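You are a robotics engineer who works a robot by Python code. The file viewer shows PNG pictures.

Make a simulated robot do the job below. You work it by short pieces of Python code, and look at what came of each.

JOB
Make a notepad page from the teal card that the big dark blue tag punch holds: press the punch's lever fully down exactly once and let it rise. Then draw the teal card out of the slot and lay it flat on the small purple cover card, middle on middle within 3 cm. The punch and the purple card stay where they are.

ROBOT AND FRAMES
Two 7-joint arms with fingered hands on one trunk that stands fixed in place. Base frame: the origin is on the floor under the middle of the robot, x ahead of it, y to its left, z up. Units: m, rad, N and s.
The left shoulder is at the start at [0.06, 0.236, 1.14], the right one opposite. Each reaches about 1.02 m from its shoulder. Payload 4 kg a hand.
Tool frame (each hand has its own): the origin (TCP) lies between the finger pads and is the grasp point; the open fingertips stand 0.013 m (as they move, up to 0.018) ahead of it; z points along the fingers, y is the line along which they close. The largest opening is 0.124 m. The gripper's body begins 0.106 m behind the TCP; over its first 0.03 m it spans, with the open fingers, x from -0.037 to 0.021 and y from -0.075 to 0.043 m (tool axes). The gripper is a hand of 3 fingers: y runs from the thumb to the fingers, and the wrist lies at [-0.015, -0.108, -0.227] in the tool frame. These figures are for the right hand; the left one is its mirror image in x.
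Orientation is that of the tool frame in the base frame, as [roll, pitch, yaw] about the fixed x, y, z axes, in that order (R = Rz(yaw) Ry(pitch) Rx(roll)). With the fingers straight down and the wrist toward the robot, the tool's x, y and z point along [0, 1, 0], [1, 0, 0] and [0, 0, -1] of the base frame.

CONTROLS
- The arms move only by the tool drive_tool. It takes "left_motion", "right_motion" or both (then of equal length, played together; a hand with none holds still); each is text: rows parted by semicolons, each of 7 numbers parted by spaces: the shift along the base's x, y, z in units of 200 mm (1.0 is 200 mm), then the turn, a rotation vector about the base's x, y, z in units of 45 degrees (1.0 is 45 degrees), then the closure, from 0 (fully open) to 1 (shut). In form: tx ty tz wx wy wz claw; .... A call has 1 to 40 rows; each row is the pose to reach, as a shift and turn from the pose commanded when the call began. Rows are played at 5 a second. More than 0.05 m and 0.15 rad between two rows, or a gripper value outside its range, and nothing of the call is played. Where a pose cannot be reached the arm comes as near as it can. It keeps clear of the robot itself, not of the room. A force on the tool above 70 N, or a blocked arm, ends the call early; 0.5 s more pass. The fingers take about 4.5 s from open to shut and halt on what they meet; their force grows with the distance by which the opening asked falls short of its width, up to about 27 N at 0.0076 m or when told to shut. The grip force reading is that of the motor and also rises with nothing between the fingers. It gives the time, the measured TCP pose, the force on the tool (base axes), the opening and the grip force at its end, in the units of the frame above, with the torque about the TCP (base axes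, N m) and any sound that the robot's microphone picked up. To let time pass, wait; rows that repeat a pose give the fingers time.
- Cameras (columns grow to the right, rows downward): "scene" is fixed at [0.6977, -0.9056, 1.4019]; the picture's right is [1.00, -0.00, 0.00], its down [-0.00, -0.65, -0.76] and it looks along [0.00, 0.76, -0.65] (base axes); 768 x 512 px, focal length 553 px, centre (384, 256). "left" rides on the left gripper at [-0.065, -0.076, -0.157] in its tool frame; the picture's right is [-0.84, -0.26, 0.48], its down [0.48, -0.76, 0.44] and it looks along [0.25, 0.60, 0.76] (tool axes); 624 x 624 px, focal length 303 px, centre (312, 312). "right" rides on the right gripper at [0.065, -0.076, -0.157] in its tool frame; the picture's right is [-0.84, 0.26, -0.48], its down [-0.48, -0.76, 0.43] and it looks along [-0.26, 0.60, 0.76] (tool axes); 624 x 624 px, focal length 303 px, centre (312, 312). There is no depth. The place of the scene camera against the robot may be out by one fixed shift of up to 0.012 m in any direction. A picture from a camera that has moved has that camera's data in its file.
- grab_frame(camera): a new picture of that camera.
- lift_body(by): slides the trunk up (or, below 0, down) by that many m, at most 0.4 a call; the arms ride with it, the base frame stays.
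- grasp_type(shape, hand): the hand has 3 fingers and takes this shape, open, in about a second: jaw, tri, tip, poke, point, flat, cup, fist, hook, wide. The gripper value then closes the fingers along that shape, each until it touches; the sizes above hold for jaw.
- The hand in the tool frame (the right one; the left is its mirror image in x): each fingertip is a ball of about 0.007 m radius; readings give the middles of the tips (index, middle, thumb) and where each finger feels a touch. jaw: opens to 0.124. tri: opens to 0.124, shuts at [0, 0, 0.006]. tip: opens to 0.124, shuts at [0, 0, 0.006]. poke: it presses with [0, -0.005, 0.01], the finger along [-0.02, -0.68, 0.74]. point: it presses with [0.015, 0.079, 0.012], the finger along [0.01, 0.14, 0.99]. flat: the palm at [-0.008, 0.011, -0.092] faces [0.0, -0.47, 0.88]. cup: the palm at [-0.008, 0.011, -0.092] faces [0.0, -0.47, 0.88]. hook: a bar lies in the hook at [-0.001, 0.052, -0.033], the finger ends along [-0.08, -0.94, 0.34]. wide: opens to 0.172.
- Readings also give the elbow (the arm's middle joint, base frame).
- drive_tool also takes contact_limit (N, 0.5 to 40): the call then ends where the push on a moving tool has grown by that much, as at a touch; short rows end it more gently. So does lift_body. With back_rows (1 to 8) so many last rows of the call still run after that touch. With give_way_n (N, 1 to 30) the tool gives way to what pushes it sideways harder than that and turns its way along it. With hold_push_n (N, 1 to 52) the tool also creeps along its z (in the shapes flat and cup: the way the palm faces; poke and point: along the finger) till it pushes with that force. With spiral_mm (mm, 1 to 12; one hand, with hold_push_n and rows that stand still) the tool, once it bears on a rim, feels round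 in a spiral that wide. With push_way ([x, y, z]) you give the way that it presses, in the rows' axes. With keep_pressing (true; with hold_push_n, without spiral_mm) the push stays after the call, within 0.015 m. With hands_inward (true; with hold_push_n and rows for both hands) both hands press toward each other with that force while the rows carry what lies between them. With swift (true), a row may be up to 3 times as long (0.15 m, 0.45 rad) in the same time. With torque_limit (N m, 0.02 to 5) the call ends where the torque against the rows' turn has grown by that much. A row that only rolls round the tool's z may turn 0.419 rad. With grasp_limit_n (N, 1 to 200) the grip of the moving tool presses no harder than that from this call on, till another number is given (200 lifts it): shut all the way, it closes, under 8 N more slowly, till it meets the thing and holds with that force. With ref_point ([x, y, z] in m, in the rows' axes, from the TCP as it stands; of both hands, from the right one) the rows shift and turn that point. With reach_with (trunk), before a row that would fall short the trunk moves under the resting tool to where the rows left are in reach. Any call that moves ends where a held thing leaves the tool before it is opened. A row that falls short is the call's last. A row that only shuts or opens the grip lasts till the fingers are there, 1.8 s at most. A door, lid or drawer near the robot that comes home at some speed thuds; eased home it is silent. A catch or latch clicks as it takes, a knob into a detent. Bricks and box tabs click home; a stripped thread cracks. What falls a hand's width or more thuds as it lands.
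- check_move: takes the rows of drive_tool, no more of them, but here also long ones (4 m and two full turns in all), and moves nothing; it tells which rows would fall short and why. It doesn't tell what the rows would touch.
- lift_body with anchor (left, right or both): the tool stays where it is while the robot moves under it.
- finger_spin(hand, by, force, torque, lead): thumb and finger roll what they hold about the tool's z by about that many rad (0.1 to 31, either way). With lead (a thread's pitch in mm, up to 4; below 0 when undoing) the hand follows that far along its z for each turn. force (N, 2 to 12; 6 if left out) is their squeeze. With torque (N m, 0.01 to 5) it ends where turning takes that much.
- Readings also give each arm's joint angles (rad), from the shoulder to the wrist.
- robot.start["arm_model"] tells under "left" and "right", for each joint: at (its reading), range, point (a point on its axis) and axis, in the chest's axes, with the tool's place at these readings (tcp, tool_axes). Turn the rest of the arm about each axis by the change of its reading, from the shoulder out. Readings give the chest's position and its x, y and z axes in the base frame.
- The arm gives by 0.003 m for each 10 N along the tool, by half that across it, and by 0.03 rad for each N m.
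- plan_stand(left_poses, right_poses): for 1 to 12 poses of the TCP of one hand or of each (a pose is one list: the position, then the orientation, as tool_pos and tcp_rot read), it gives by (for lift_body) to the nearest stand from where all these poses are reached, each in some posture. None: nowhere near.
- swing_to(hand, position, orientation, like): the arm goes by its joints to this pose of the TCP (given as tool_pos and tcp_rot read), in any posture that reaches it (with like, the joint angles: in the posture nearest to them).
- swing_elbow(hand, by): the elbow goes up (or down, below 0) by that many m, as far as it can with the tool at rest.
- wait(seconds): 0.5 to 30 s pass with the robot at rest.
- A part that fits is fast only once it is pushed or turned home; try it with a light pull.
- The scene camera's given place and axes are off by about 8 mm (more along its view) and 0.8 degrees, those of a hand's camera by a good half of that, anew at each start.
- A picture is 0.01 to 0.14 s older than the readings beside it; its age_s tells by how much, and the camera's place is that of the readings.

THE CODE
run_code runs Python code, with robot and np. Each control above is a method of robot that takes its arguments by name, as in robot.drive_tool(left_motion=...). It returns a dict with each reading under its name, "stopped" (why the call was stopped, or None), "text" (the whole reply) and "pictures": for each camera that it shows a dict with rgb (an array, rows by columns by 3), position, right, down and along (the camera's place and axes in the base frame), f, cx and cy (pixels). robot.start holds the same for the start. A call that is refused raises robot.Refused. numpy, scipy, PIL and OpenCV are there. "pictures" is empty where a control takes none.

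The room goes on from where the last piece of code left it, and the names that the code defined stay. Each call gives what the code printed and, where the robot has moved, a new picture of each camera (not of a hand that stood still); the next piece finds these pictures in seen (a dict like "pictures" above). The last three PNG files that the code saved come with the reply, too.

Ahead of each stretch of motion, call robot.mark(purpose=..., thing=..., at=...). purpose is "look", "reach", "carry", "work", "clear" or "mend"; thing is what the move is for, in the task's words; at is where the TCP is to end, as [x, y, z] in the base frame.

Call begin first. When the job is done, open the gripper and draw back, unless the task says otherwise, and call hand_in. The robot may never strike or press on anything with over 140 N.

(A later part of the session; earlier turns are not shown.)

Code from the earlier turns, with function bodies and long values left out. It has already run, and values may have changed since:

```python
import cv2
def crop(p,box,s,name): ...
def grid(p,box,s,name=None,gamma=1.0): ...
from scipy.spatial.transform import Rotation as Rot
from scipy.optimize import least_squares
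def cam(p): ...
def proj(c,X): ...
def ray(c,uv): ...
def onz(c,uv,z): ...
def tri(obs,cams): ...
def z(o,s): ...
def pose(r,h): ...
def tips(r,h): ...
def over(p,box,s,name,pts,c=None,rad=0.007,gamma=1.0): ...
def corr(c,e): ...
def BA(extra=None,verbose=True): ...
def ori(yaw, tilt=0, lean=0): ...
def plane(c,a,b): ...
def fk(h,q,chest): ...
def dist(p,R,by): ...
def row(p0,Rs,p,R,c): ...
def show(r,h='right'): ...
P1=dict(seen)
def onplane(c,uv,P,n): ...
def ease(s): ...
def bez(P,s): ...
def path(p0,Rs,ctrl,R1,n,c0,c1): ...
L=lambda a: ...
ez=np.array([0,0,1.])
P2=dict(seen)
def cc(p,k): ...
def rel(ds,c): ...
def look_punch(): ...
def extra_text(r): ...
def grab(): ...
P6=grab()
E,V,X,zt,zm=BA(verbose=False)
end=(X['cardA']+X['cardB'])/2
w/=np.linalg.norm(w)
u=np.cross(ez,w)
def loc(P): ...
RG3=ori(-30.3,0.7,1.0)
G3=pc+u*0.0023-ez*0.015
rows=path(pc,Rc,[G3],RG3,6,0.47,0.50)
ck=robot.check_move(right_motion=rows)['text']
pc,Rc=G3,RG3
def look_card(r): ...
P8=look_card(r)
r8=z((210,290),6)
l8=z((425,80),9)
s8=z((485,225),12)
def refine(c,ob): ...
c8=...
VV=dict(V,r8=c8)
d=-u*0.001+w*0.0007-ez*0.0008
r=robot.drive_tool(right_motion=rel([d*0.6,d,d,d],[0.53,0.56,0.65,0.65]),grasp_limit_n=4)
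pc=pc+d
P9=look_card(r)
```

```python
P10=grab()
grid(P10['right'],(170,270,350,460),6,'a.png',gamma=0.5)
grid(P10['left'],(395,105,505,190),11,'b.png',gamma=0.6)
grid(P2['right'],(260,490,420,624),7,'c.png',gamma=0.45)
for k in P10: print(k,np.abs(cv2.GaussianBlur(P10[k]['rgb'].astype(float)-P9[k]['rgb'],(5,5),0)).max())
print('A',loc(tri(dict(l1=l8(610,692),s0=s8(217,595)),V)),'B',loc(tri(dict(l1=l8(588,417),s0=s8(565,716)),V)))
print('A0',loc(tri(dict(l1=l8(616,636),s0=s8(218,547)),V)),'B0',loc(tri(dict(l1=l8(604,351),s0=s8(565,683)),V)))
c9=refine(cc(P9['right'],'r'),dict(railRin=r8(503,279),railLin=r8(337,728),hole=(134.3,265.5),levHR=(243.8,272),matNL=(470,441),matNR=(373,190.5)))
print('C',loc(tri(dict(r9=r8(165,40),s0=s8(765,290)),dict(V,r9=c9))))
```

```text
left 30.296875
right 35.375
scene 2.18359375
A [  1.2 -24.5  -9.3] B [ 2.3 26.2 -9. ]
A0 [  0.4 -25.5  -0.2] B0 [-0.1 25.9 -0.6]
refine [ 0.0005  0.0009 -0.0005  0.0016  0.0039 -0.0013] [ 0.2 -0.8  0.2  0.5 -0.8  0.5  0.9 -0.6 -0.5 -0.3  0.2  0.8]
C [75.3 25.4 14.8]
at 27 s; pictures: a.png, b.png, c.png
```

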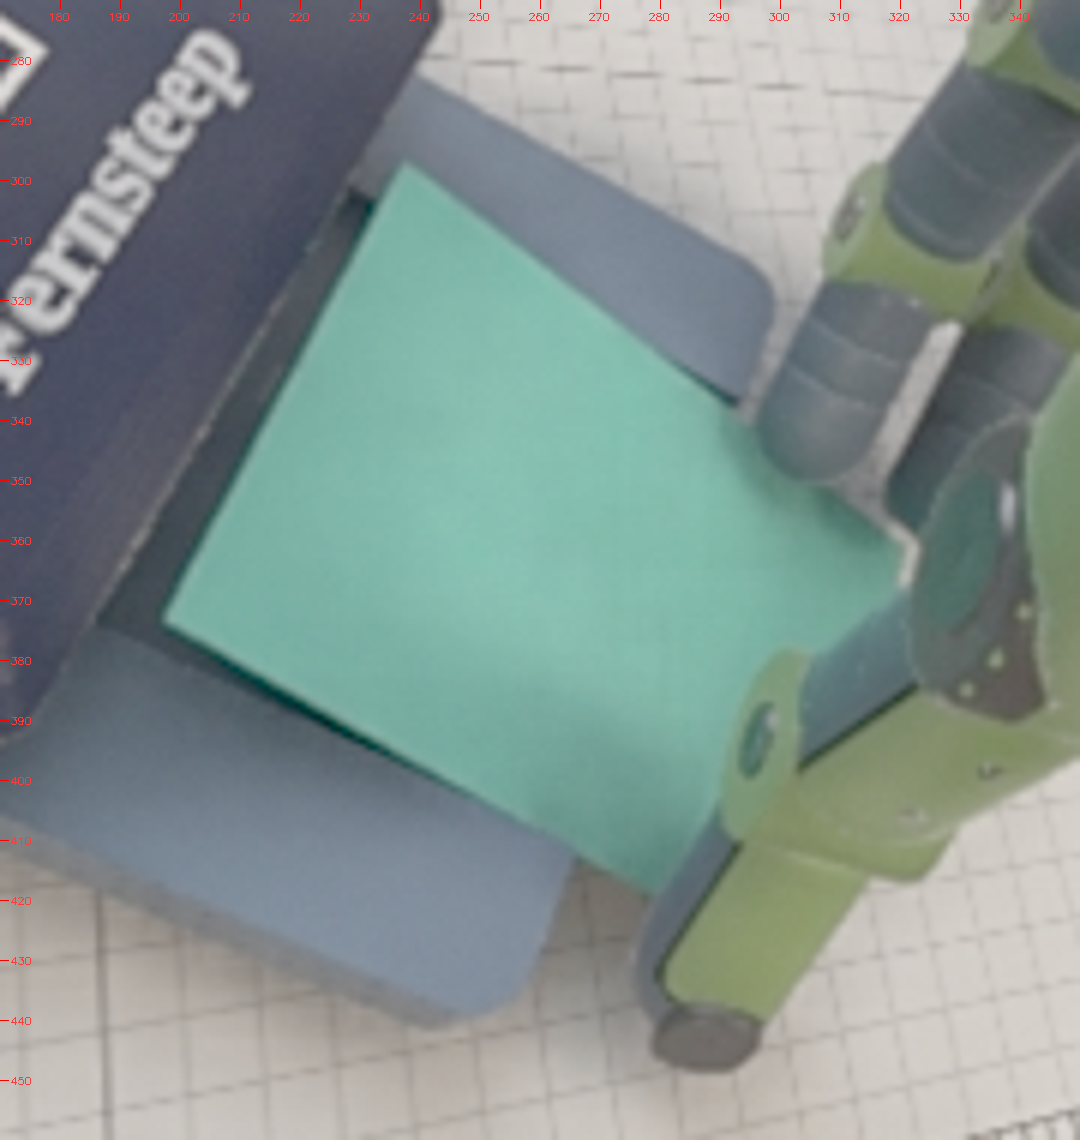

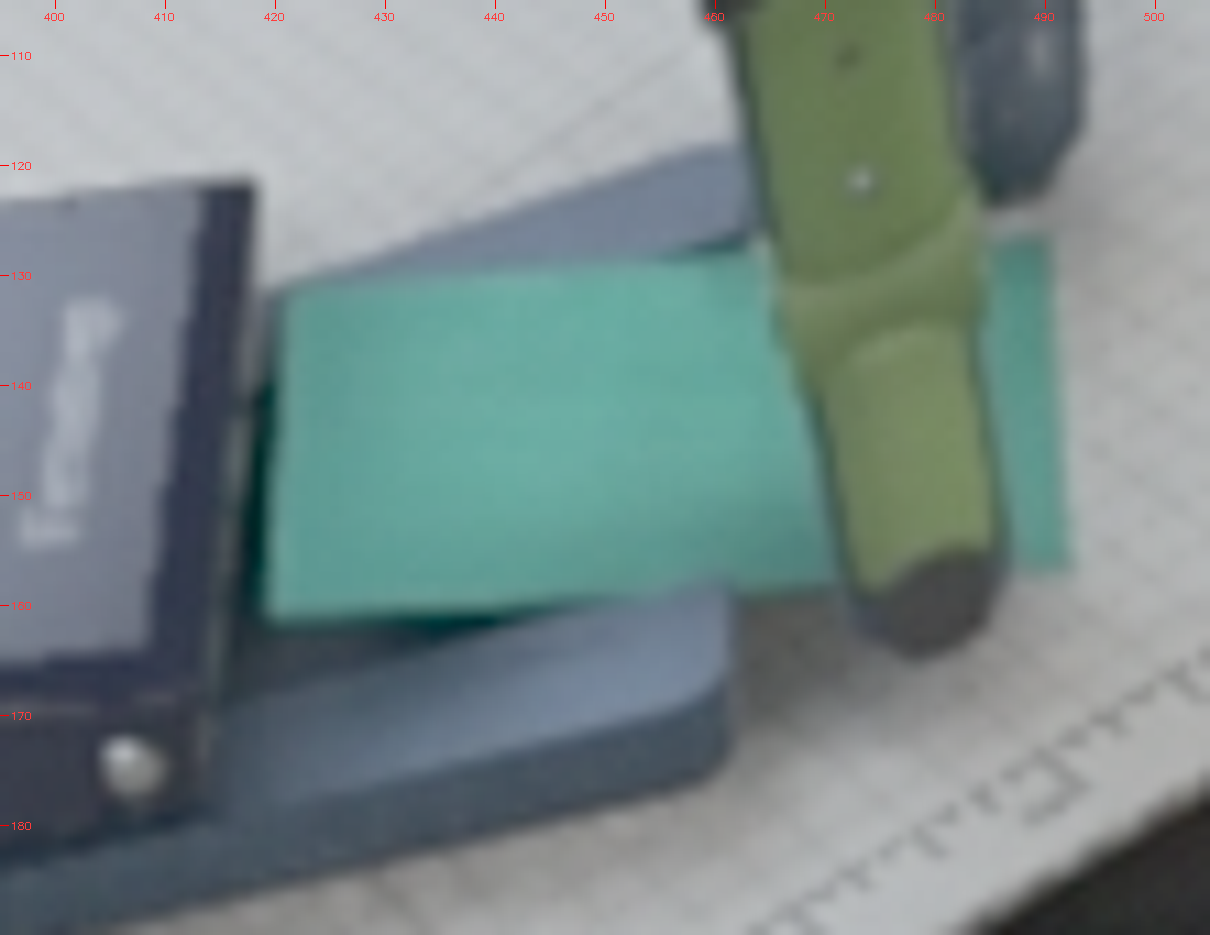

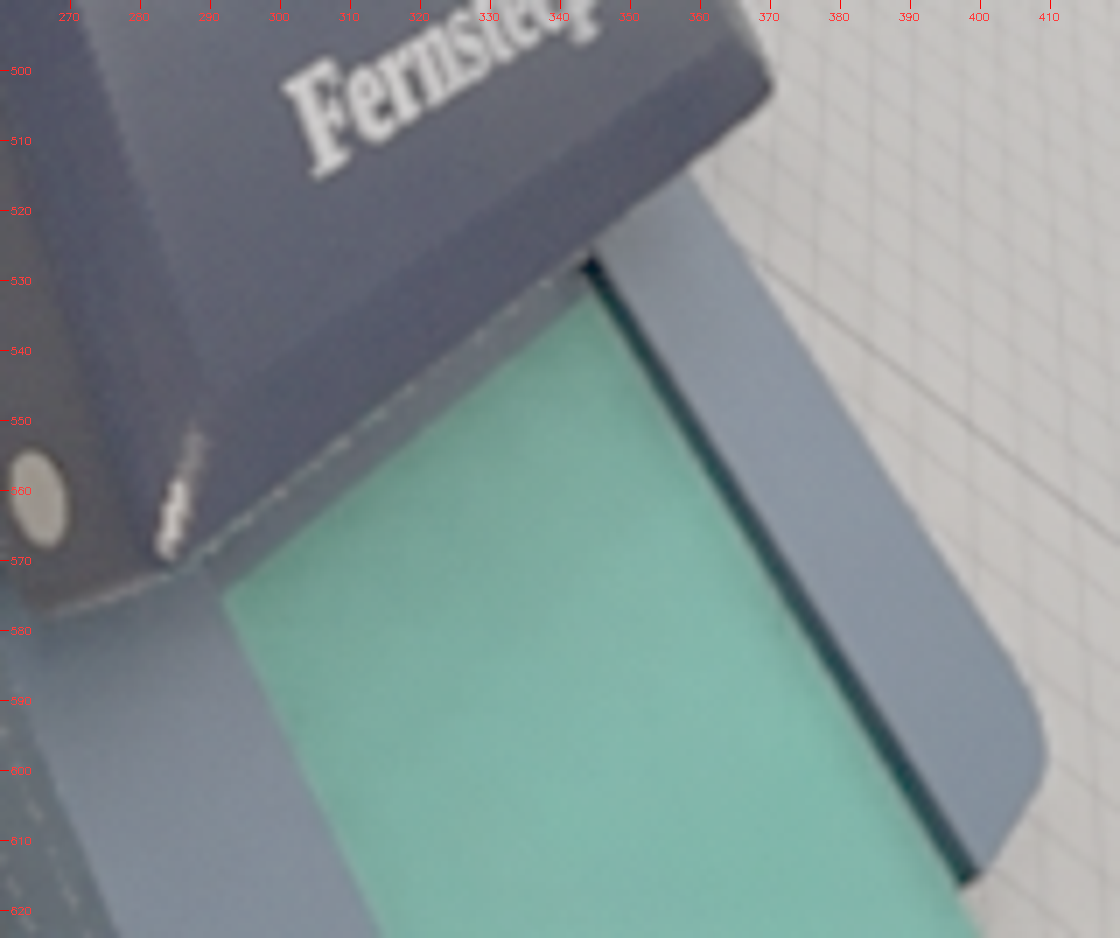

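```python
RG4=ori(-30.3,-3.0,0.5)
G4=pc+u*0.0007-w*0.001;G4[2]=0.7760
rv=Rot.from_matrix(RG4@Rc.T).as_rotvec()
rows=[row(pc,Rc,pc,Rc,0.50)]
for s in (0.25,0.6,0.9,1.0): rows.append(row(pc,Rc,pc+(G4-pc)*s,Rot.from_rotvec(rv*s).as_matrix()@Rc,0.47))
rows='; '.join(rows)
ck=robot.check_move(right_motion=rows)['text'];print(ck)
if 'every row is in reach' in ck:
    robot.mark(purpose="mend",thing="the teal card",at=L(G4))
    r=robot.drive_tool(right_motion=rows);show(r);extra_text(r);pc,Rc=G4,RG4;print(pc)
    P11=look_card(r);r11_=r
```

```text
every row is in reach
right fingertips at the last pose, as now bent (base frame): [[0.945, -0.221, 0.771], [0.937, -0.236, 0.771], [0.892, -0.2, 0.77]]
t 28.7 stopped None {'tool_pos': [0.9192, -0.2146, 0.7775], 'tcp_rot': [-3.097, -0.007, 1.038], 'force': [-0.4, -0.7, 2.7], 'torque': [-0.05, -0.12, -0.05], 'width': 0.0662, 'grasp_force': 0.1, 'shape': 'jaw', 'fingertips': [[0.0077, 0.0388, 0.0052], [-0.0089, 0.0399, 0.0042], [0.0001, -0.0406, 0.0061]], 'touch': [[0.0116, 0.0394, 0.0132], None, None], 'joint angles': [-0.017, 1.356, 0.253, 0.482, 2.053, -0.967, -2.199], 'elbow': [0.4573, -0.2391, 1.0501]}
['t: 28.7', "right joints allow a turn about the tool's z of: [0.0, -0.524]"]
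[ 0.9176 -0.216   0.776 ]
read [array([23.9, 39.7, -1.6]), array([ 7.3, 40.9, -0.8]), array([ 16.1, -39.6,   0.9])]
touch [array([27.9, 39.9, -9.6]), None, None]
at 29 s; pictures: scene, right, a.png, b.png, c.png
```

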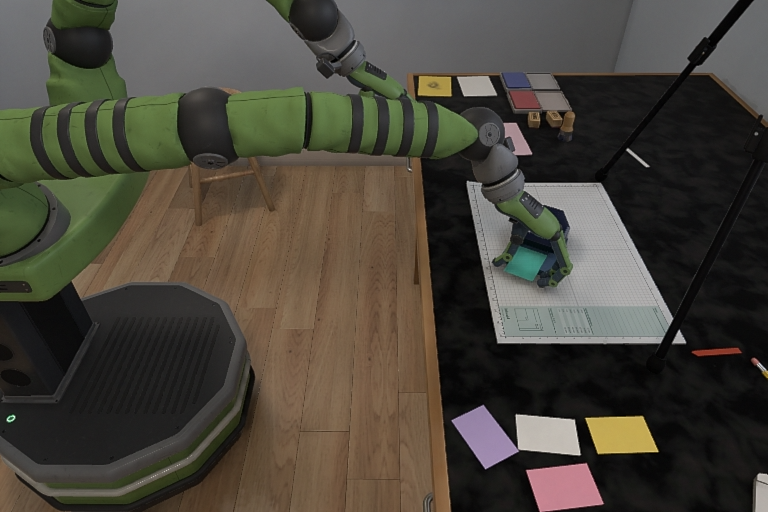

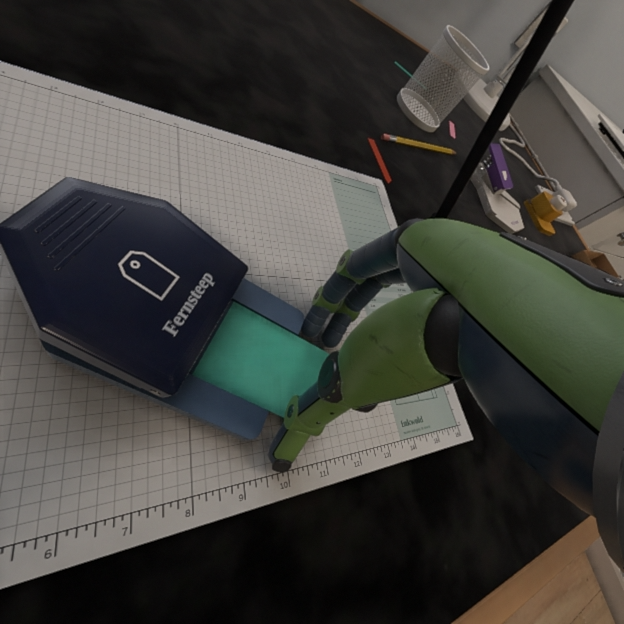

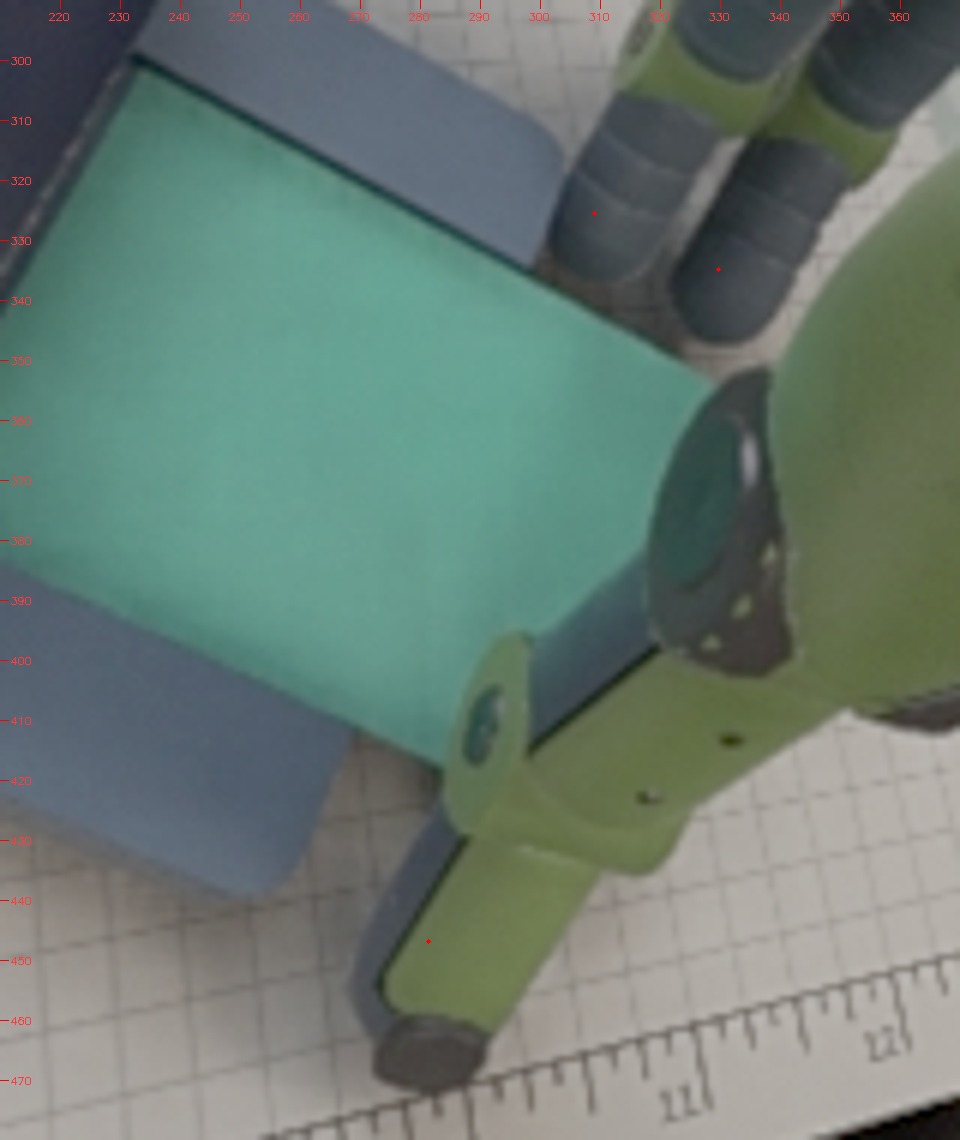

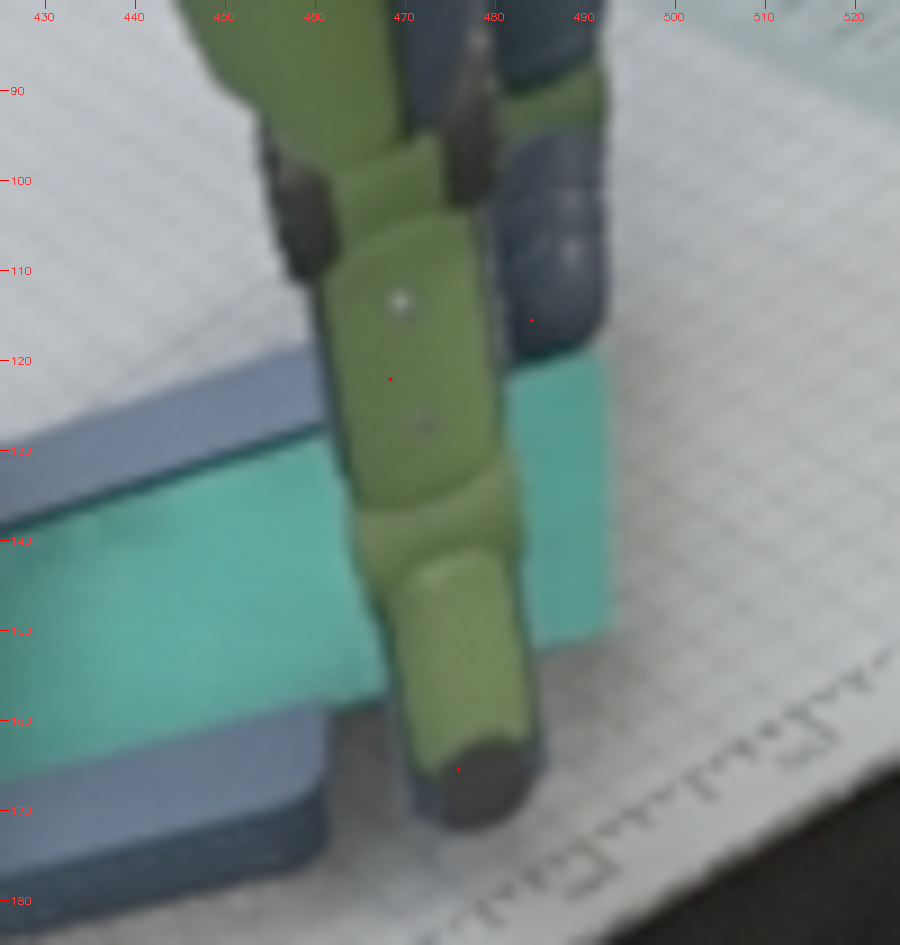

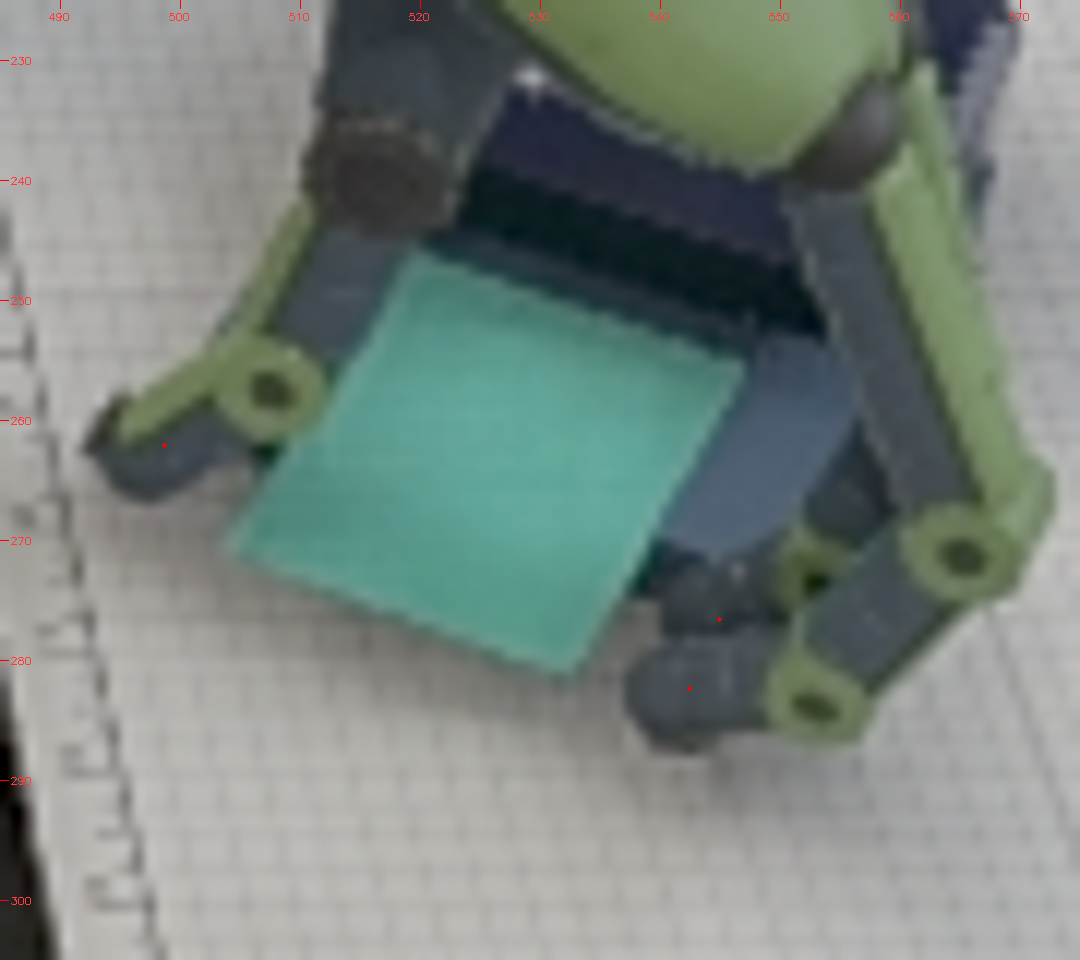

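```python
c11=refine(cc(P11['right'],'r'),dict(railRin=r8(534,266),railLin=r8(357,727),hole=(134.3,264.5),levHR=(248.3,267.5),matNL=(473,440),matNR=(382,179.5)))
VV=dict(V,r8=c11)
for nm,o in dict(mid=dict(r8=r8(725,293),l1=l8(548,318),s0=s8(676,693)),thu=dict(r8=r8(413,978),l1=l8(474,770),s0=s8(150,452)),B=dict(l1=l8(603,349),s0=s8(568,682)),A=dict(l1=l8(615,633),s0=s8(222,547)),C=dict(r8=r8(143,66),s0=s8(748,366))).items():
    Q=tri(o,VV);print(nm,loc(Q),{v:np.round(proj(VV[v],Q)-uv,1).tolist() for v,uv in o.items()})
print('ind',loc(onz(c11,r8(604,232),end[2]-0.002)))
# table edge, for reference
for uv in [(421,300),(426,360),(433,440),(438,500)]: print(onz(V['s0'],uv,zt))
grid(P1['left'],(280,190,624,420),3,'a.png',gamma=0.6)
grid(P6['right'],(380,430,624,624),4,'b.png',gamma=0.6)
```

```text
refine [-0.0006  0.0005  0.0007 -0.0015 -0.0015 -0.003 ] [-0.6 -0.8 -0.2  0.7 -0.1  0.   0.5  0.3 -0.1 -0.7  0.8  0.5]
mid [ 6.  38.9 -1.9] {'r8': [-0.5, -0.5], 'l1': [0.1, -0.5], 's0': [-0.4, 0.2]}
thu [ 15.8 -41.9  -1. ] {'r8': [1.3, -1.0], 'l1': [-0.5, 0.6], 's0': [-0.2, -0.1]}
B [ 0.  26.2 -0.5] {'l1': [0.2, 0.2], 's0': [0.1, -0.1]}
A [  0.5 -25.   -0.2] {'l1': [-0.4, -0.2], 's0': [-0.2, 0.2]}
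C [76.2 26.2  0.6] {'r8': [0.0, 0.6], 's0': [0.2, -0.1]}
ind [22.2 38.  -2. ]
[ 0.748  -0.2737  0.7615]
[ 0.7498 -0.3961  0.7615]
[ 0.7522 -0.5245  0.7615]
[ 0.7533 -0.602   0.7615]
at 29 s; pictures: a.png, b.png
```

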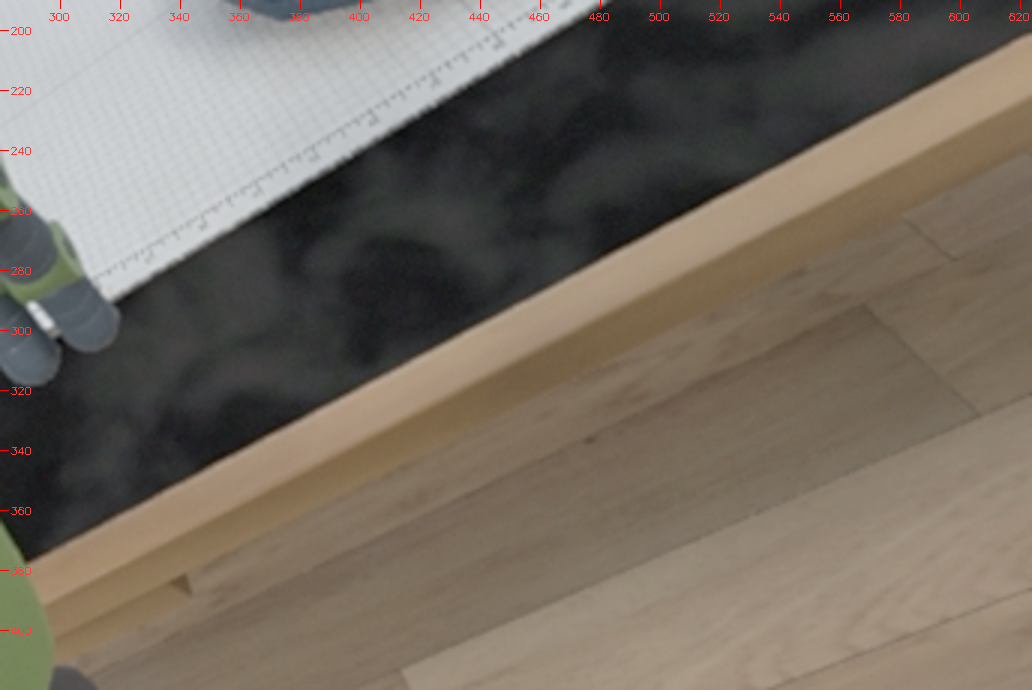

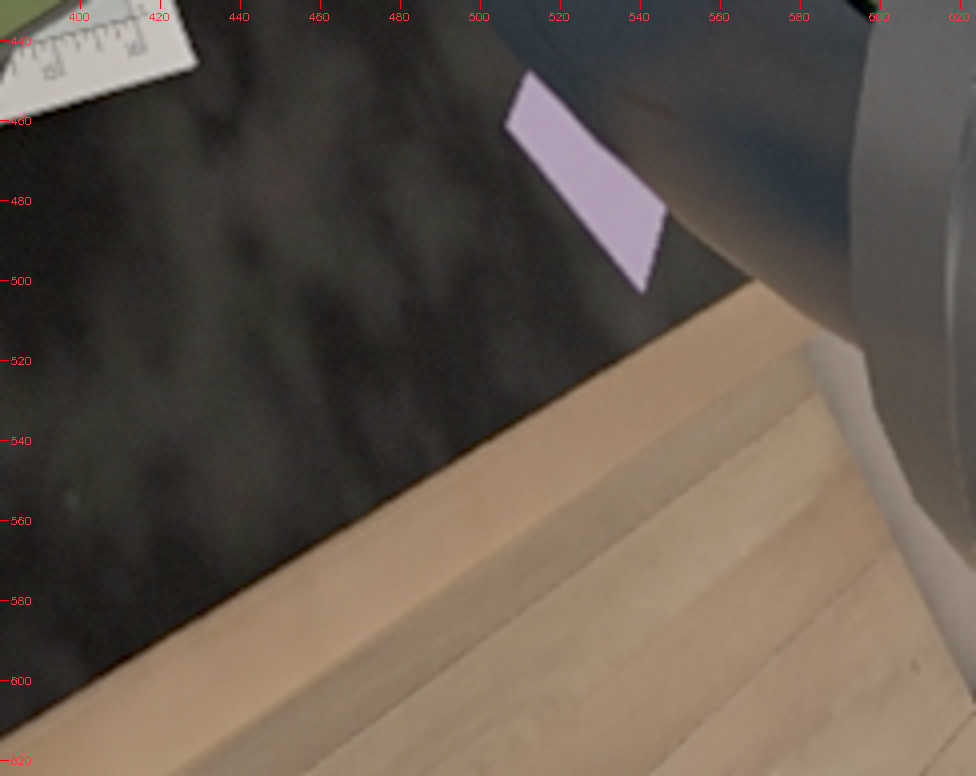

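```python
RG5=ori(-30.3,-3.7,0.8)
d=-w*0.0025-u*0.0005
rv=Rot.from_matrix(RG5@Rc.T).as_rotvec()
rows='; '.join(row(pc,Rc,pc+d*s,Rot.from_rotvec(rv*s).as_matrix()@Rc,c) for s,c in [(0.5,0.50),(1,0.53),(1,0.56),(1,0.59),(1,0.62)])
robot.mark(purpose="mend",thing="the teal card",at=L(pc+d))
r=robot.drive_tool(right_motion=rows,grasp_limit_n=8);show(r);extra_text(r);pc=pc+d;Rc=RG5
P12=look_card(r);r12_=r
```

```text
t 30.5 stopped None {'tool_pos': [0.9156, -0.2136, 0.7762], 'tcp_rot': [-3.086, -0.011, 1.037], 'force': [-0.4, 0.5, 2.1], 'mean force': [-0.47, -0.1, 1.61], 'torque': [-0.04, 0.0, -0.02], 'width': 0.0434, 'grasp_force': 1.1, 'shape': 'jaw', 'fingertips': [[0.0082, 0.0271, 0.0043], [-0.009, 0.0292, 0.0049], [0.0002, -0.0279, 0.0076]], 'touch': [[0.0075, 0.0273, 0.0137], [-0.0141, 0.0257, 0.0121], None], 'joint angles': [-0.014, 1.346, 0.257, 0.501, 2.058, -0.969, -2.194], 'elbow': [0.4593, -0.2393, 1.0541]}
['t: 30.5', "right joints allow a turn about the tool's z of: [0.0, -0.524]"]
read [array([23.4, 24.4, -1.8]), array([ 6.2, 26.5, -2.7]), array([ 15.3, -30.7,  -2.1])]
touch [array([ 22.8,  24.1, -11.2]), array([ 1.2, 22.6, -9.7]), None]
at 30 s; pictures: scene, right, a.png, b.png, c.png
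```

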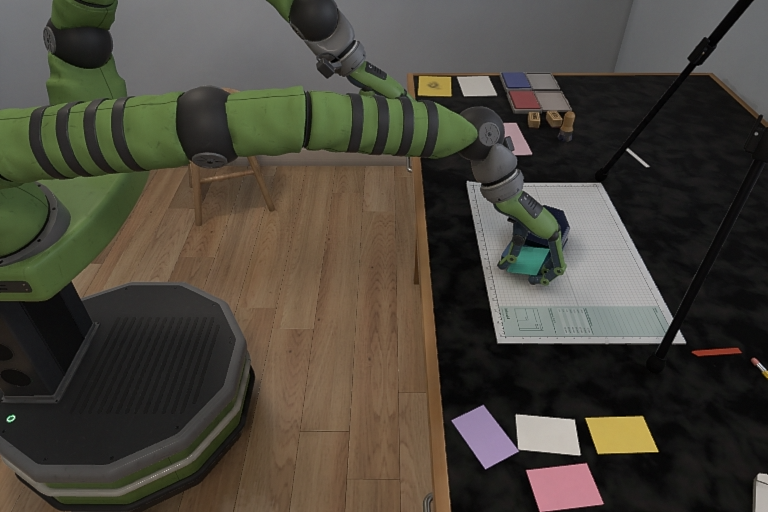

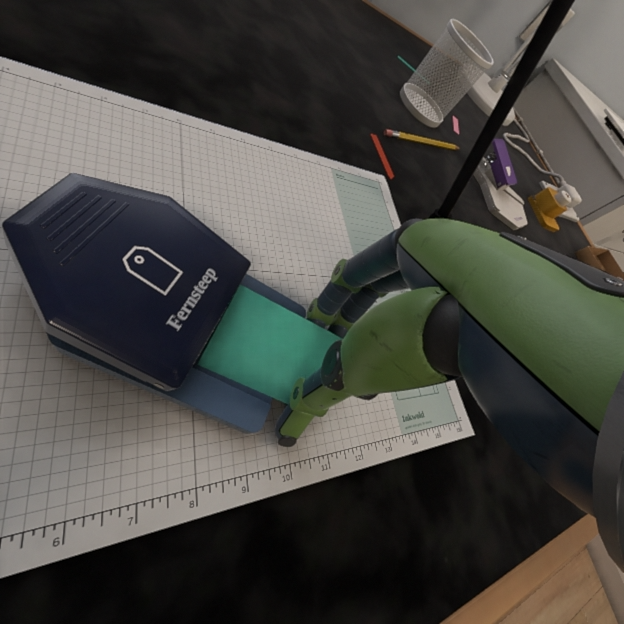

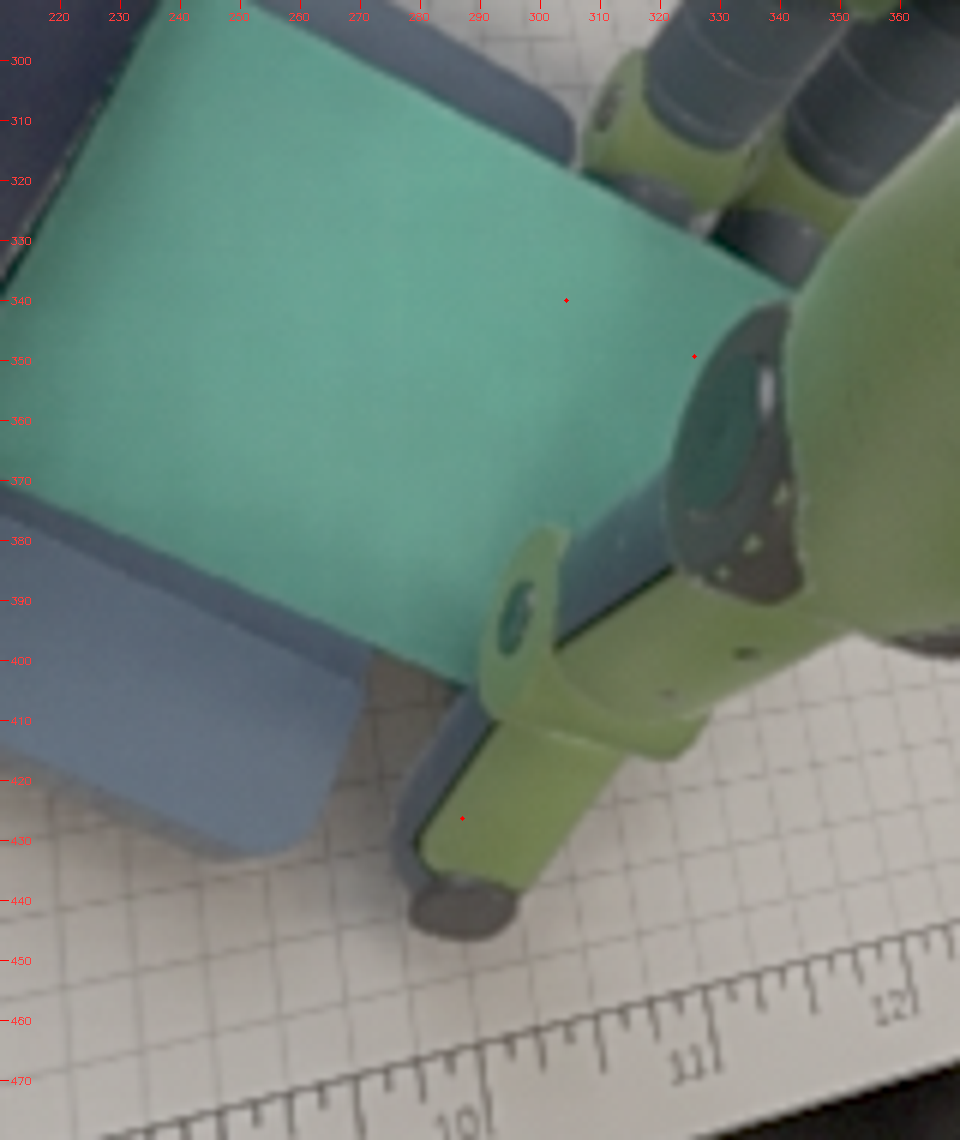

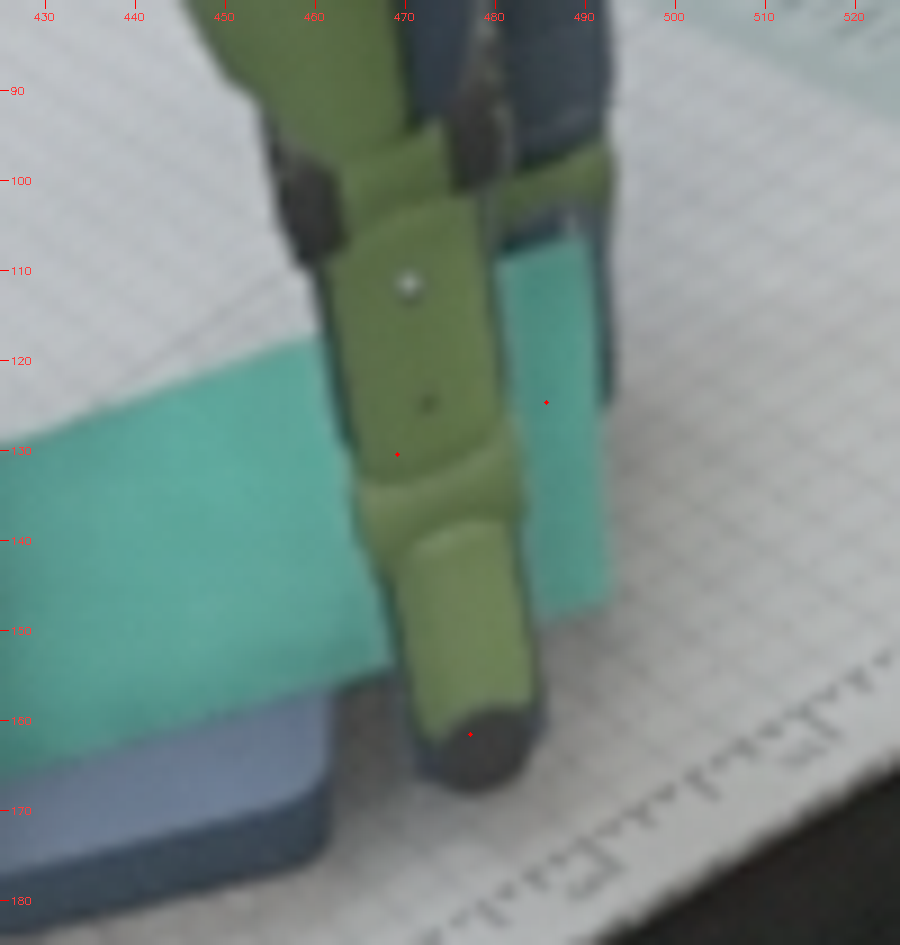

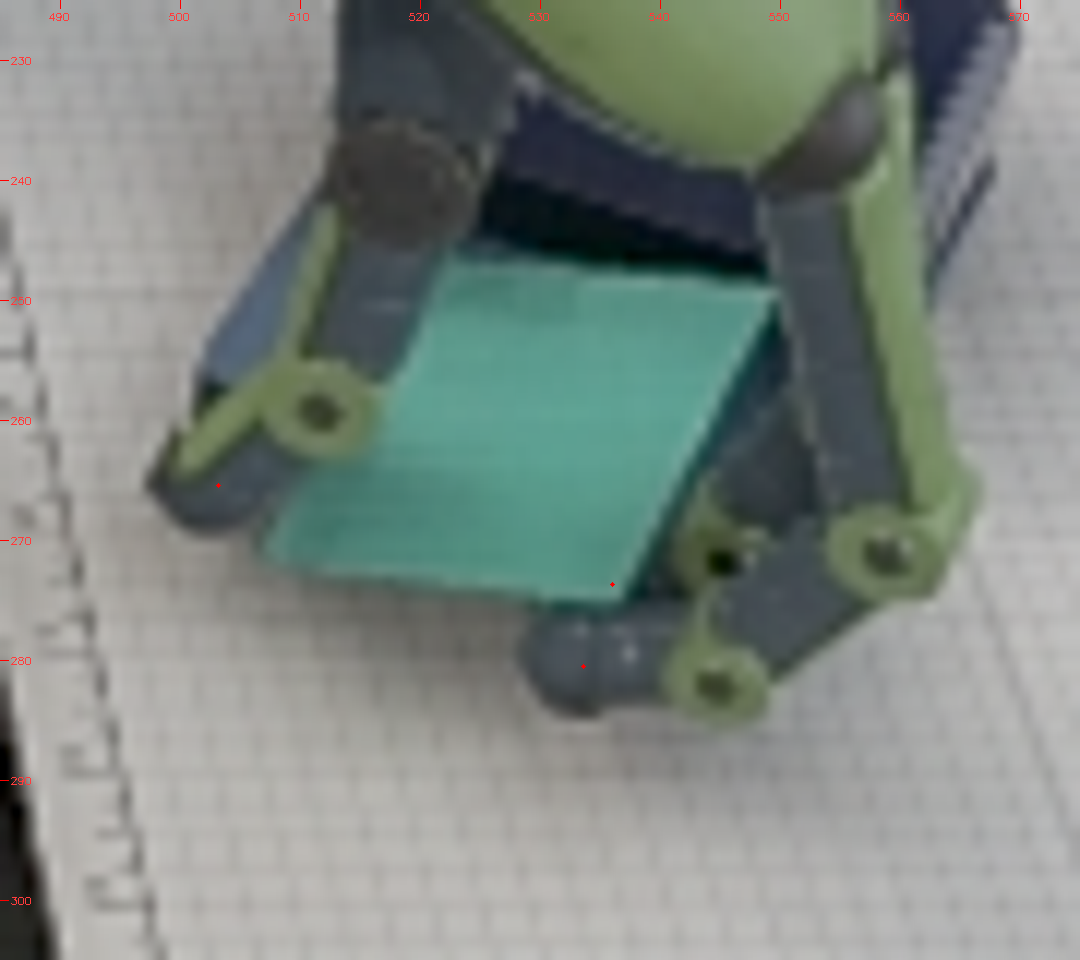

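```python
print('A',loc(tri(dict(l1=l8(613,604),s0=s8(258,564)),V)),'B',loc(tri(dict(l1=l8(586,233),s0=s8(624,604)),V)))
# 2D plan in mm (w,z): fingertip middle F goes round the card's left edge
def tcp2(F,o,tilt):
    yf=(o+14)/2;zf=4.6;t=np.radians(tilt)
    return np.array([F[0]-(yf*np.cos(t)+zf*np.sin(t)),F[1]-(yf*np.sin(t)-zf*np.cos(t))])
cur2=tcp2((24.5,-2.3),43.4,-3.7)-np.array([0,0.2]);base3=pc.copy()
def to3(F,o,tilt): d=(tcp2(F,o,tilt)-cur2)/1000;return base3+w*d[0]+ez*d[1]
LE=np.array([-20.5,0]);RAD=37.0
def circ(psi,rad=RAD): return LE+rad*np.array([np.cos(np.radians(psi)),np.sin(np.radians(psi))])
steps=[((22,-2.0),41,-3.7),((19,-1.6),38,-3.7),((16.8,-1.0),35.5,-3.7),(circ(3),35,-3.7),(circ(10),35,-3.7),(circ(18),35,-3.7),(circ(25),34,-3.7)]
rows='; '.join(row(pc,Rc,to3(F,o,t),ori(-30.3,t,0.8),1-o/124) for F,o,t in steps)
ck=robot.check_move(right_motion=rows)['text'];print(ck)
if 'every row is in reach' in ck:
    robot.mark(purpose="mend",thing="the teal card",at=L(to3(*steps[-1])))
    r=robot.drive_tool(right_motion=rows);show(r);extra_text(r);pc=to3(*steps[-1])
    P13=look_card(r);r13_=r
```

```text
A [  0.5 -19.5  -0.7] B [ 1.8 30.3 13.7]
every row is in reach
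right fingertips at the last pose, as now bent (base frame): [[0.936, -0.216, 0.788], [0.929, -0.232, 0.787], [0.885, -0.196, 0.788]]
t 32.0 stopped stopped in row 6 (right hand): the held thing left the tool; the commanded pose is now the measured one {'tool_pos': [0.9111, -0.2114, 0.7896], 'tcp_rot': [-3.086, -0.011, 1.037], 'force': [-0.4, -0.1, 0.7], 'torque': [0.01, -0.01, -0.01], 'width': 0.0357, 'grasp_force': 0.0, 'shape': 'jaw', 'fingertips': [[0.0081, 0.0234, 0.0055], [-0.0092, 0.0239, 0.0051], [0.0003, -0.0259, 0.0082]], 'joint angles': [-0.016, 1.306, 0.255, 0.559, 2.049, -0.969, -2.168], 'elbow': [0.4551, -0.2456, 1.069]}
['t: 32.0', "right joints allow a turn about the tool's z of: [0.175, -0.698]", 'stopped in row 6 (right hand): the held thing left the tool; the commanded pose is now the measured one']
read [array([22.9, 15.6, 10.6]), array([ 5.6, 16.2, 10.8]), array([ 15. , -33.7,  10.6])]
at 32 s; pictures: scene, right, a.png, b.png, c.png
```

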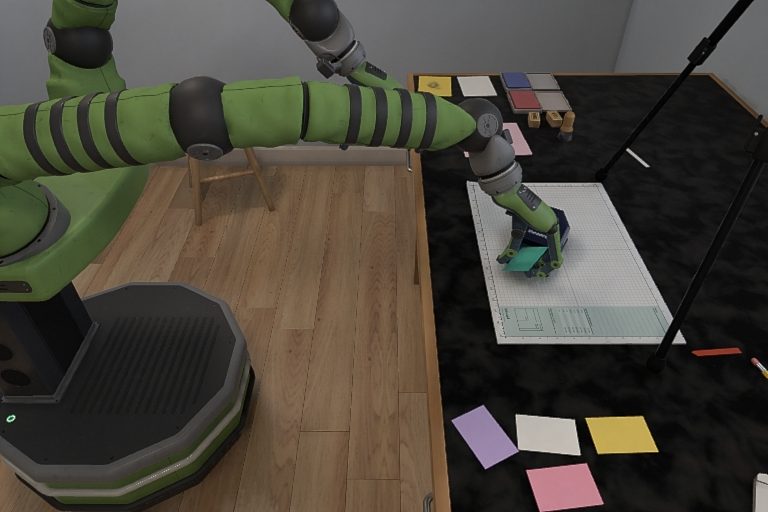

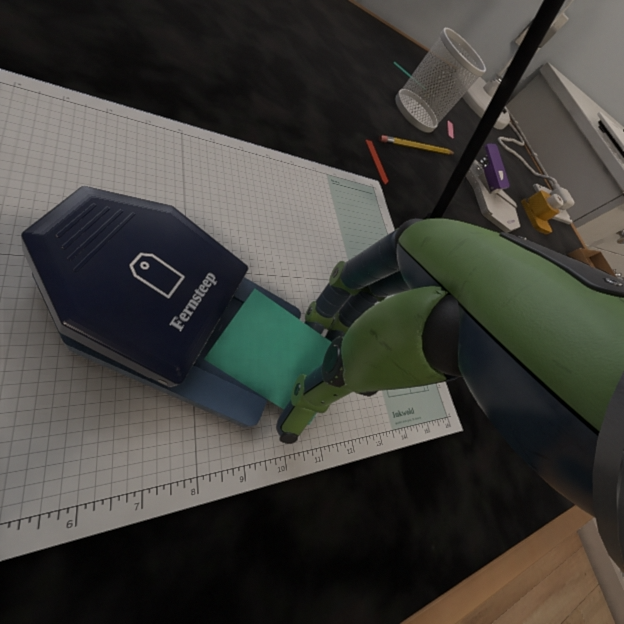

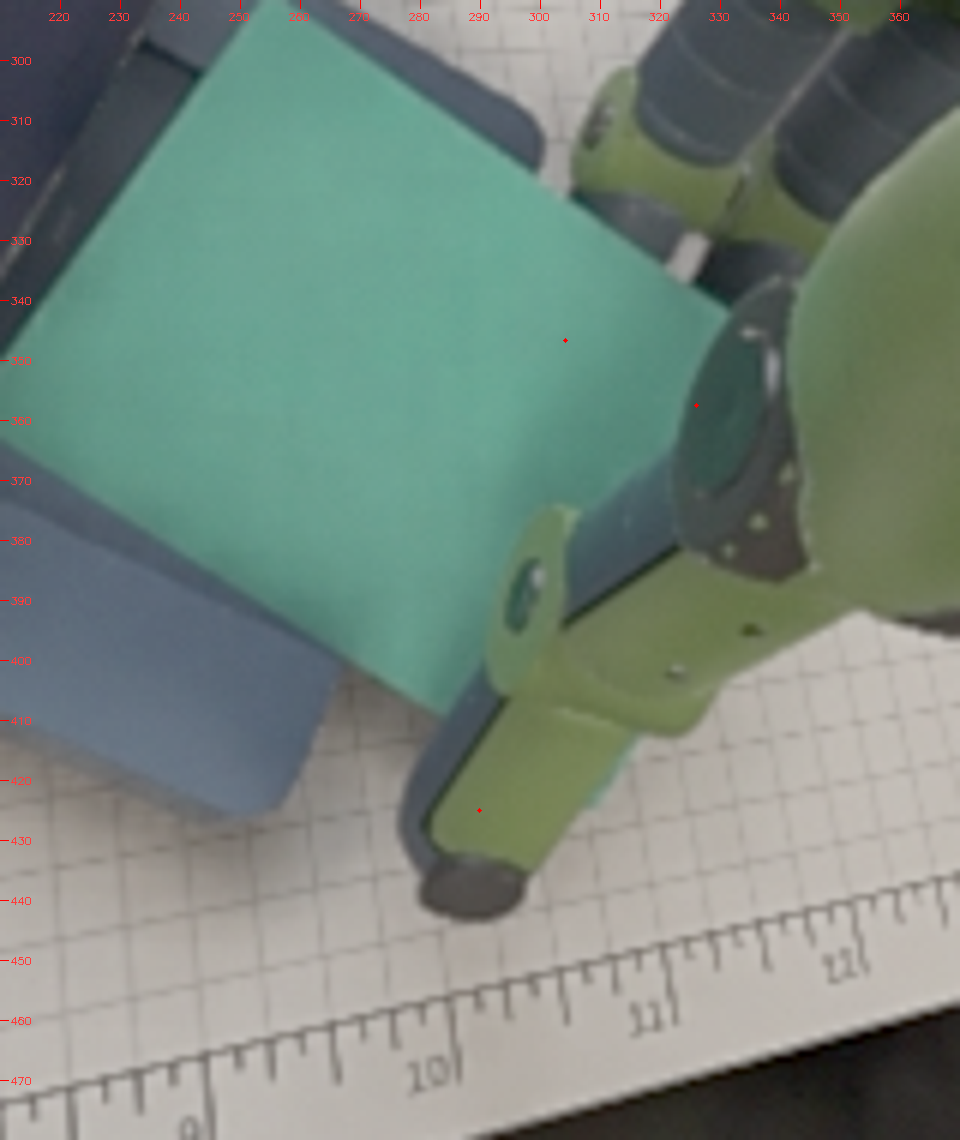

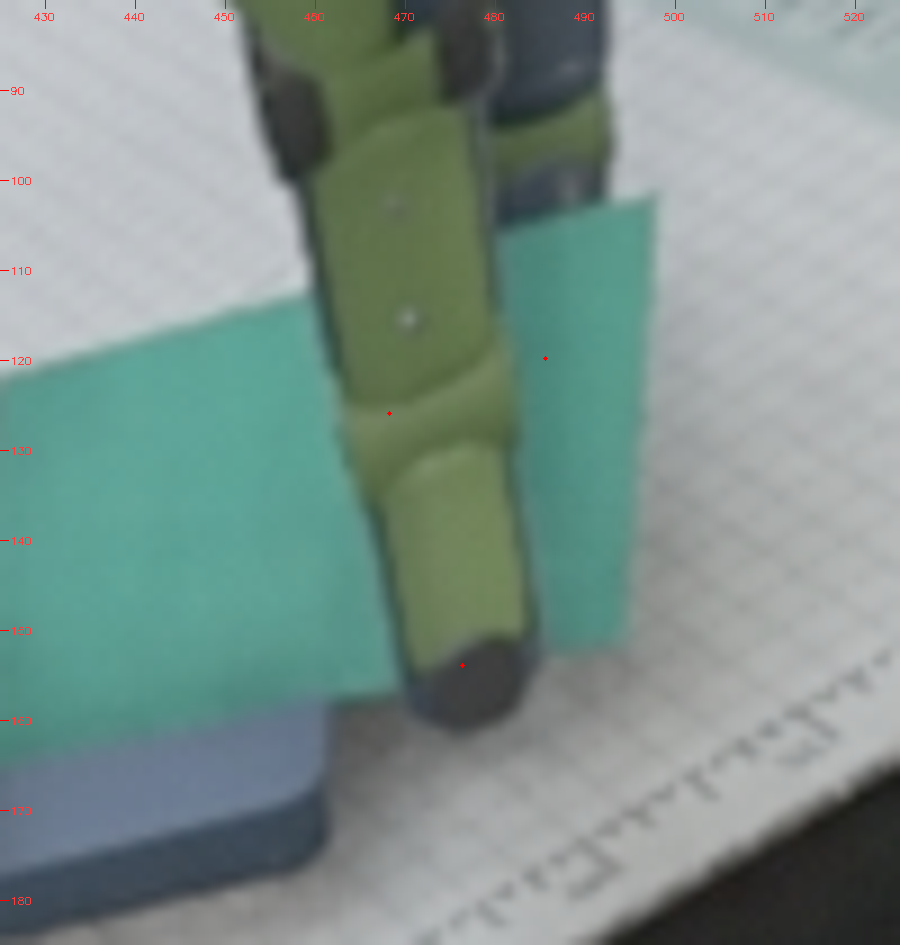

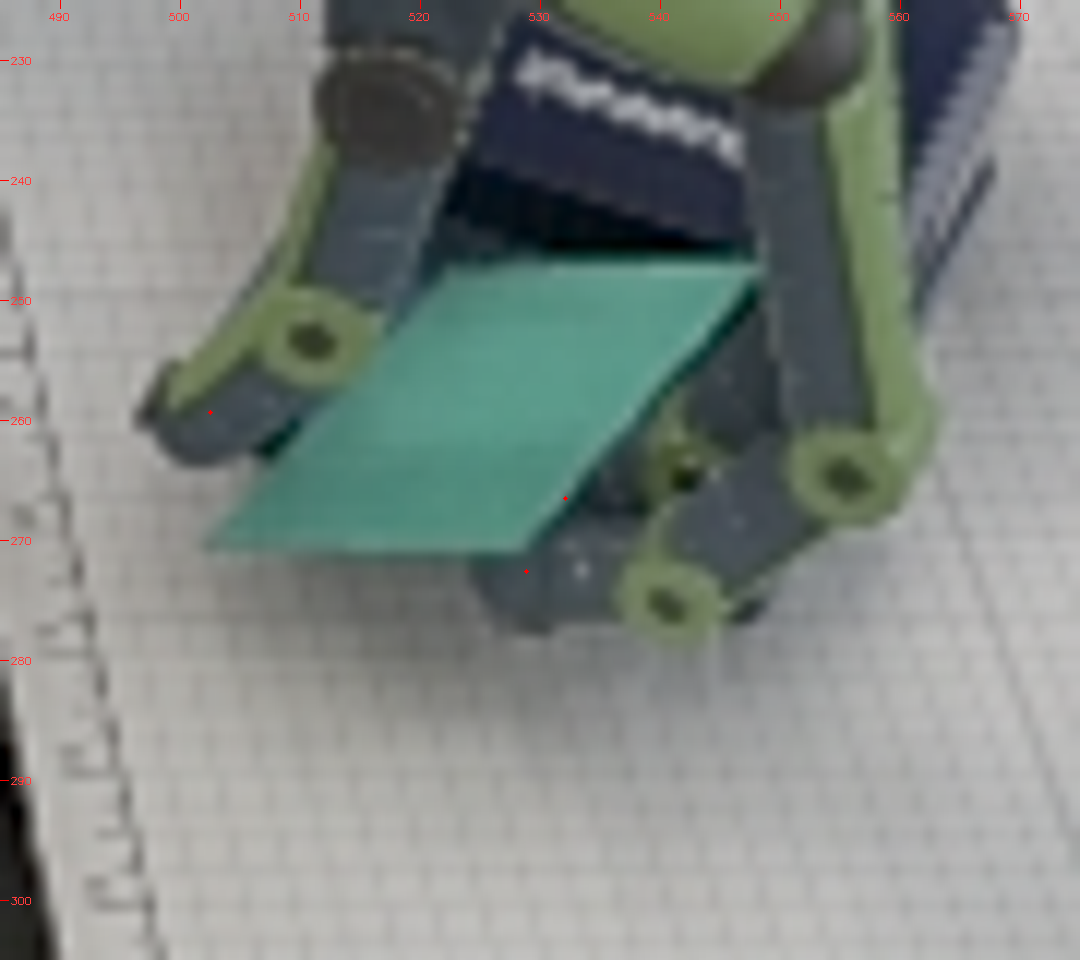

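```python
pc,Rc=pose(r,'right')
c13=refine(cc(P13['right'],'r'),dict(hole=(141,266.5),levHR=(248,268.5),matNL=(464,432),matNR=(379,182)))
VV=dict(V,r8=c13)
def fitcard(ob,VV,x0=None,W=0.0514,Ln=0.0768):
    M=dict(A=(-W/2,0),B=(W/2,0),C=(W/2,Ln),D=(-W/2,Ln))
    def cor(x):
        R=Rot.from_rotvec(x[3:]).as_matrix()@np.array([w,u,ez]).T
        return {k:x[:3]+R@np.array([a,b,0]) for k,(a,b) in M.items()},R
    f=lambda x: np.concatenate([proj(VV[v],cor(x)[0][k])-uv for k,o in ob.items() for v,uv in o.items()])
    s=least_squares(f,np.r_[end,-u*0.4] if x0 is None else x0,x_scale=0.001);print('res',np.round(s.fun,1));return cor(s.x)
K,RK=fitcard(dict(A=dict(l1=l8(627,647),s0=s8(200,548),r8=r8(594,811)),B=dict(l1=l8(659,191),s0=s8(524,554)),C=dict(s0=s8(775,262),r8=(255.3,288.3)),D=dict(s0=s8(447,264),r8=(204,360))),VV)
for k in K: print(k,loc(K[k]))
print([np.round(1000*RK.T@(t-K['A']),1) for t in tips(r,'right')], np.array([u,w,ez])@RK)
P14=grab()
grid(P14['right'],(180,270,360,460),6,'a.png',gamma=0.5)
grid(P14['left'],(395,90,505,190),10,'b.png',gamma=0.6)
```

```text
refine [-0.0002  0.0014  0.0024 -0.0036  0.0004 -0.0046] [ 0.3  0.1 -0.3  0.2 -0.5  0.1  0.4 -0.3]
res [ 0.3 -0.6  0.3  0.9  0.   0.8  0.7 -0.3  0.1  0.6 -0.3 -0.2 -0.2 -0.6  0.7  0.4 -0.9 -0.1]
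A [ -1.3 -26.4  -1.2]
B [-6.9 18.3 23.4]
C [69.4 26.7 25.4]
D [ 75.  -18.    0.7]
[array([39.7, 29. , -9. ]), array([42.1, 11.9, -9.7]), array([-2.4, 15.7, 14.3])] [[-0.1085  0.9936  0.0305]
 [ 0.8707  0.1098 -0.4793]
 [ 0.4796  0.0255  0.8771]]
at 32 s; pictures: a.png, b.png
```

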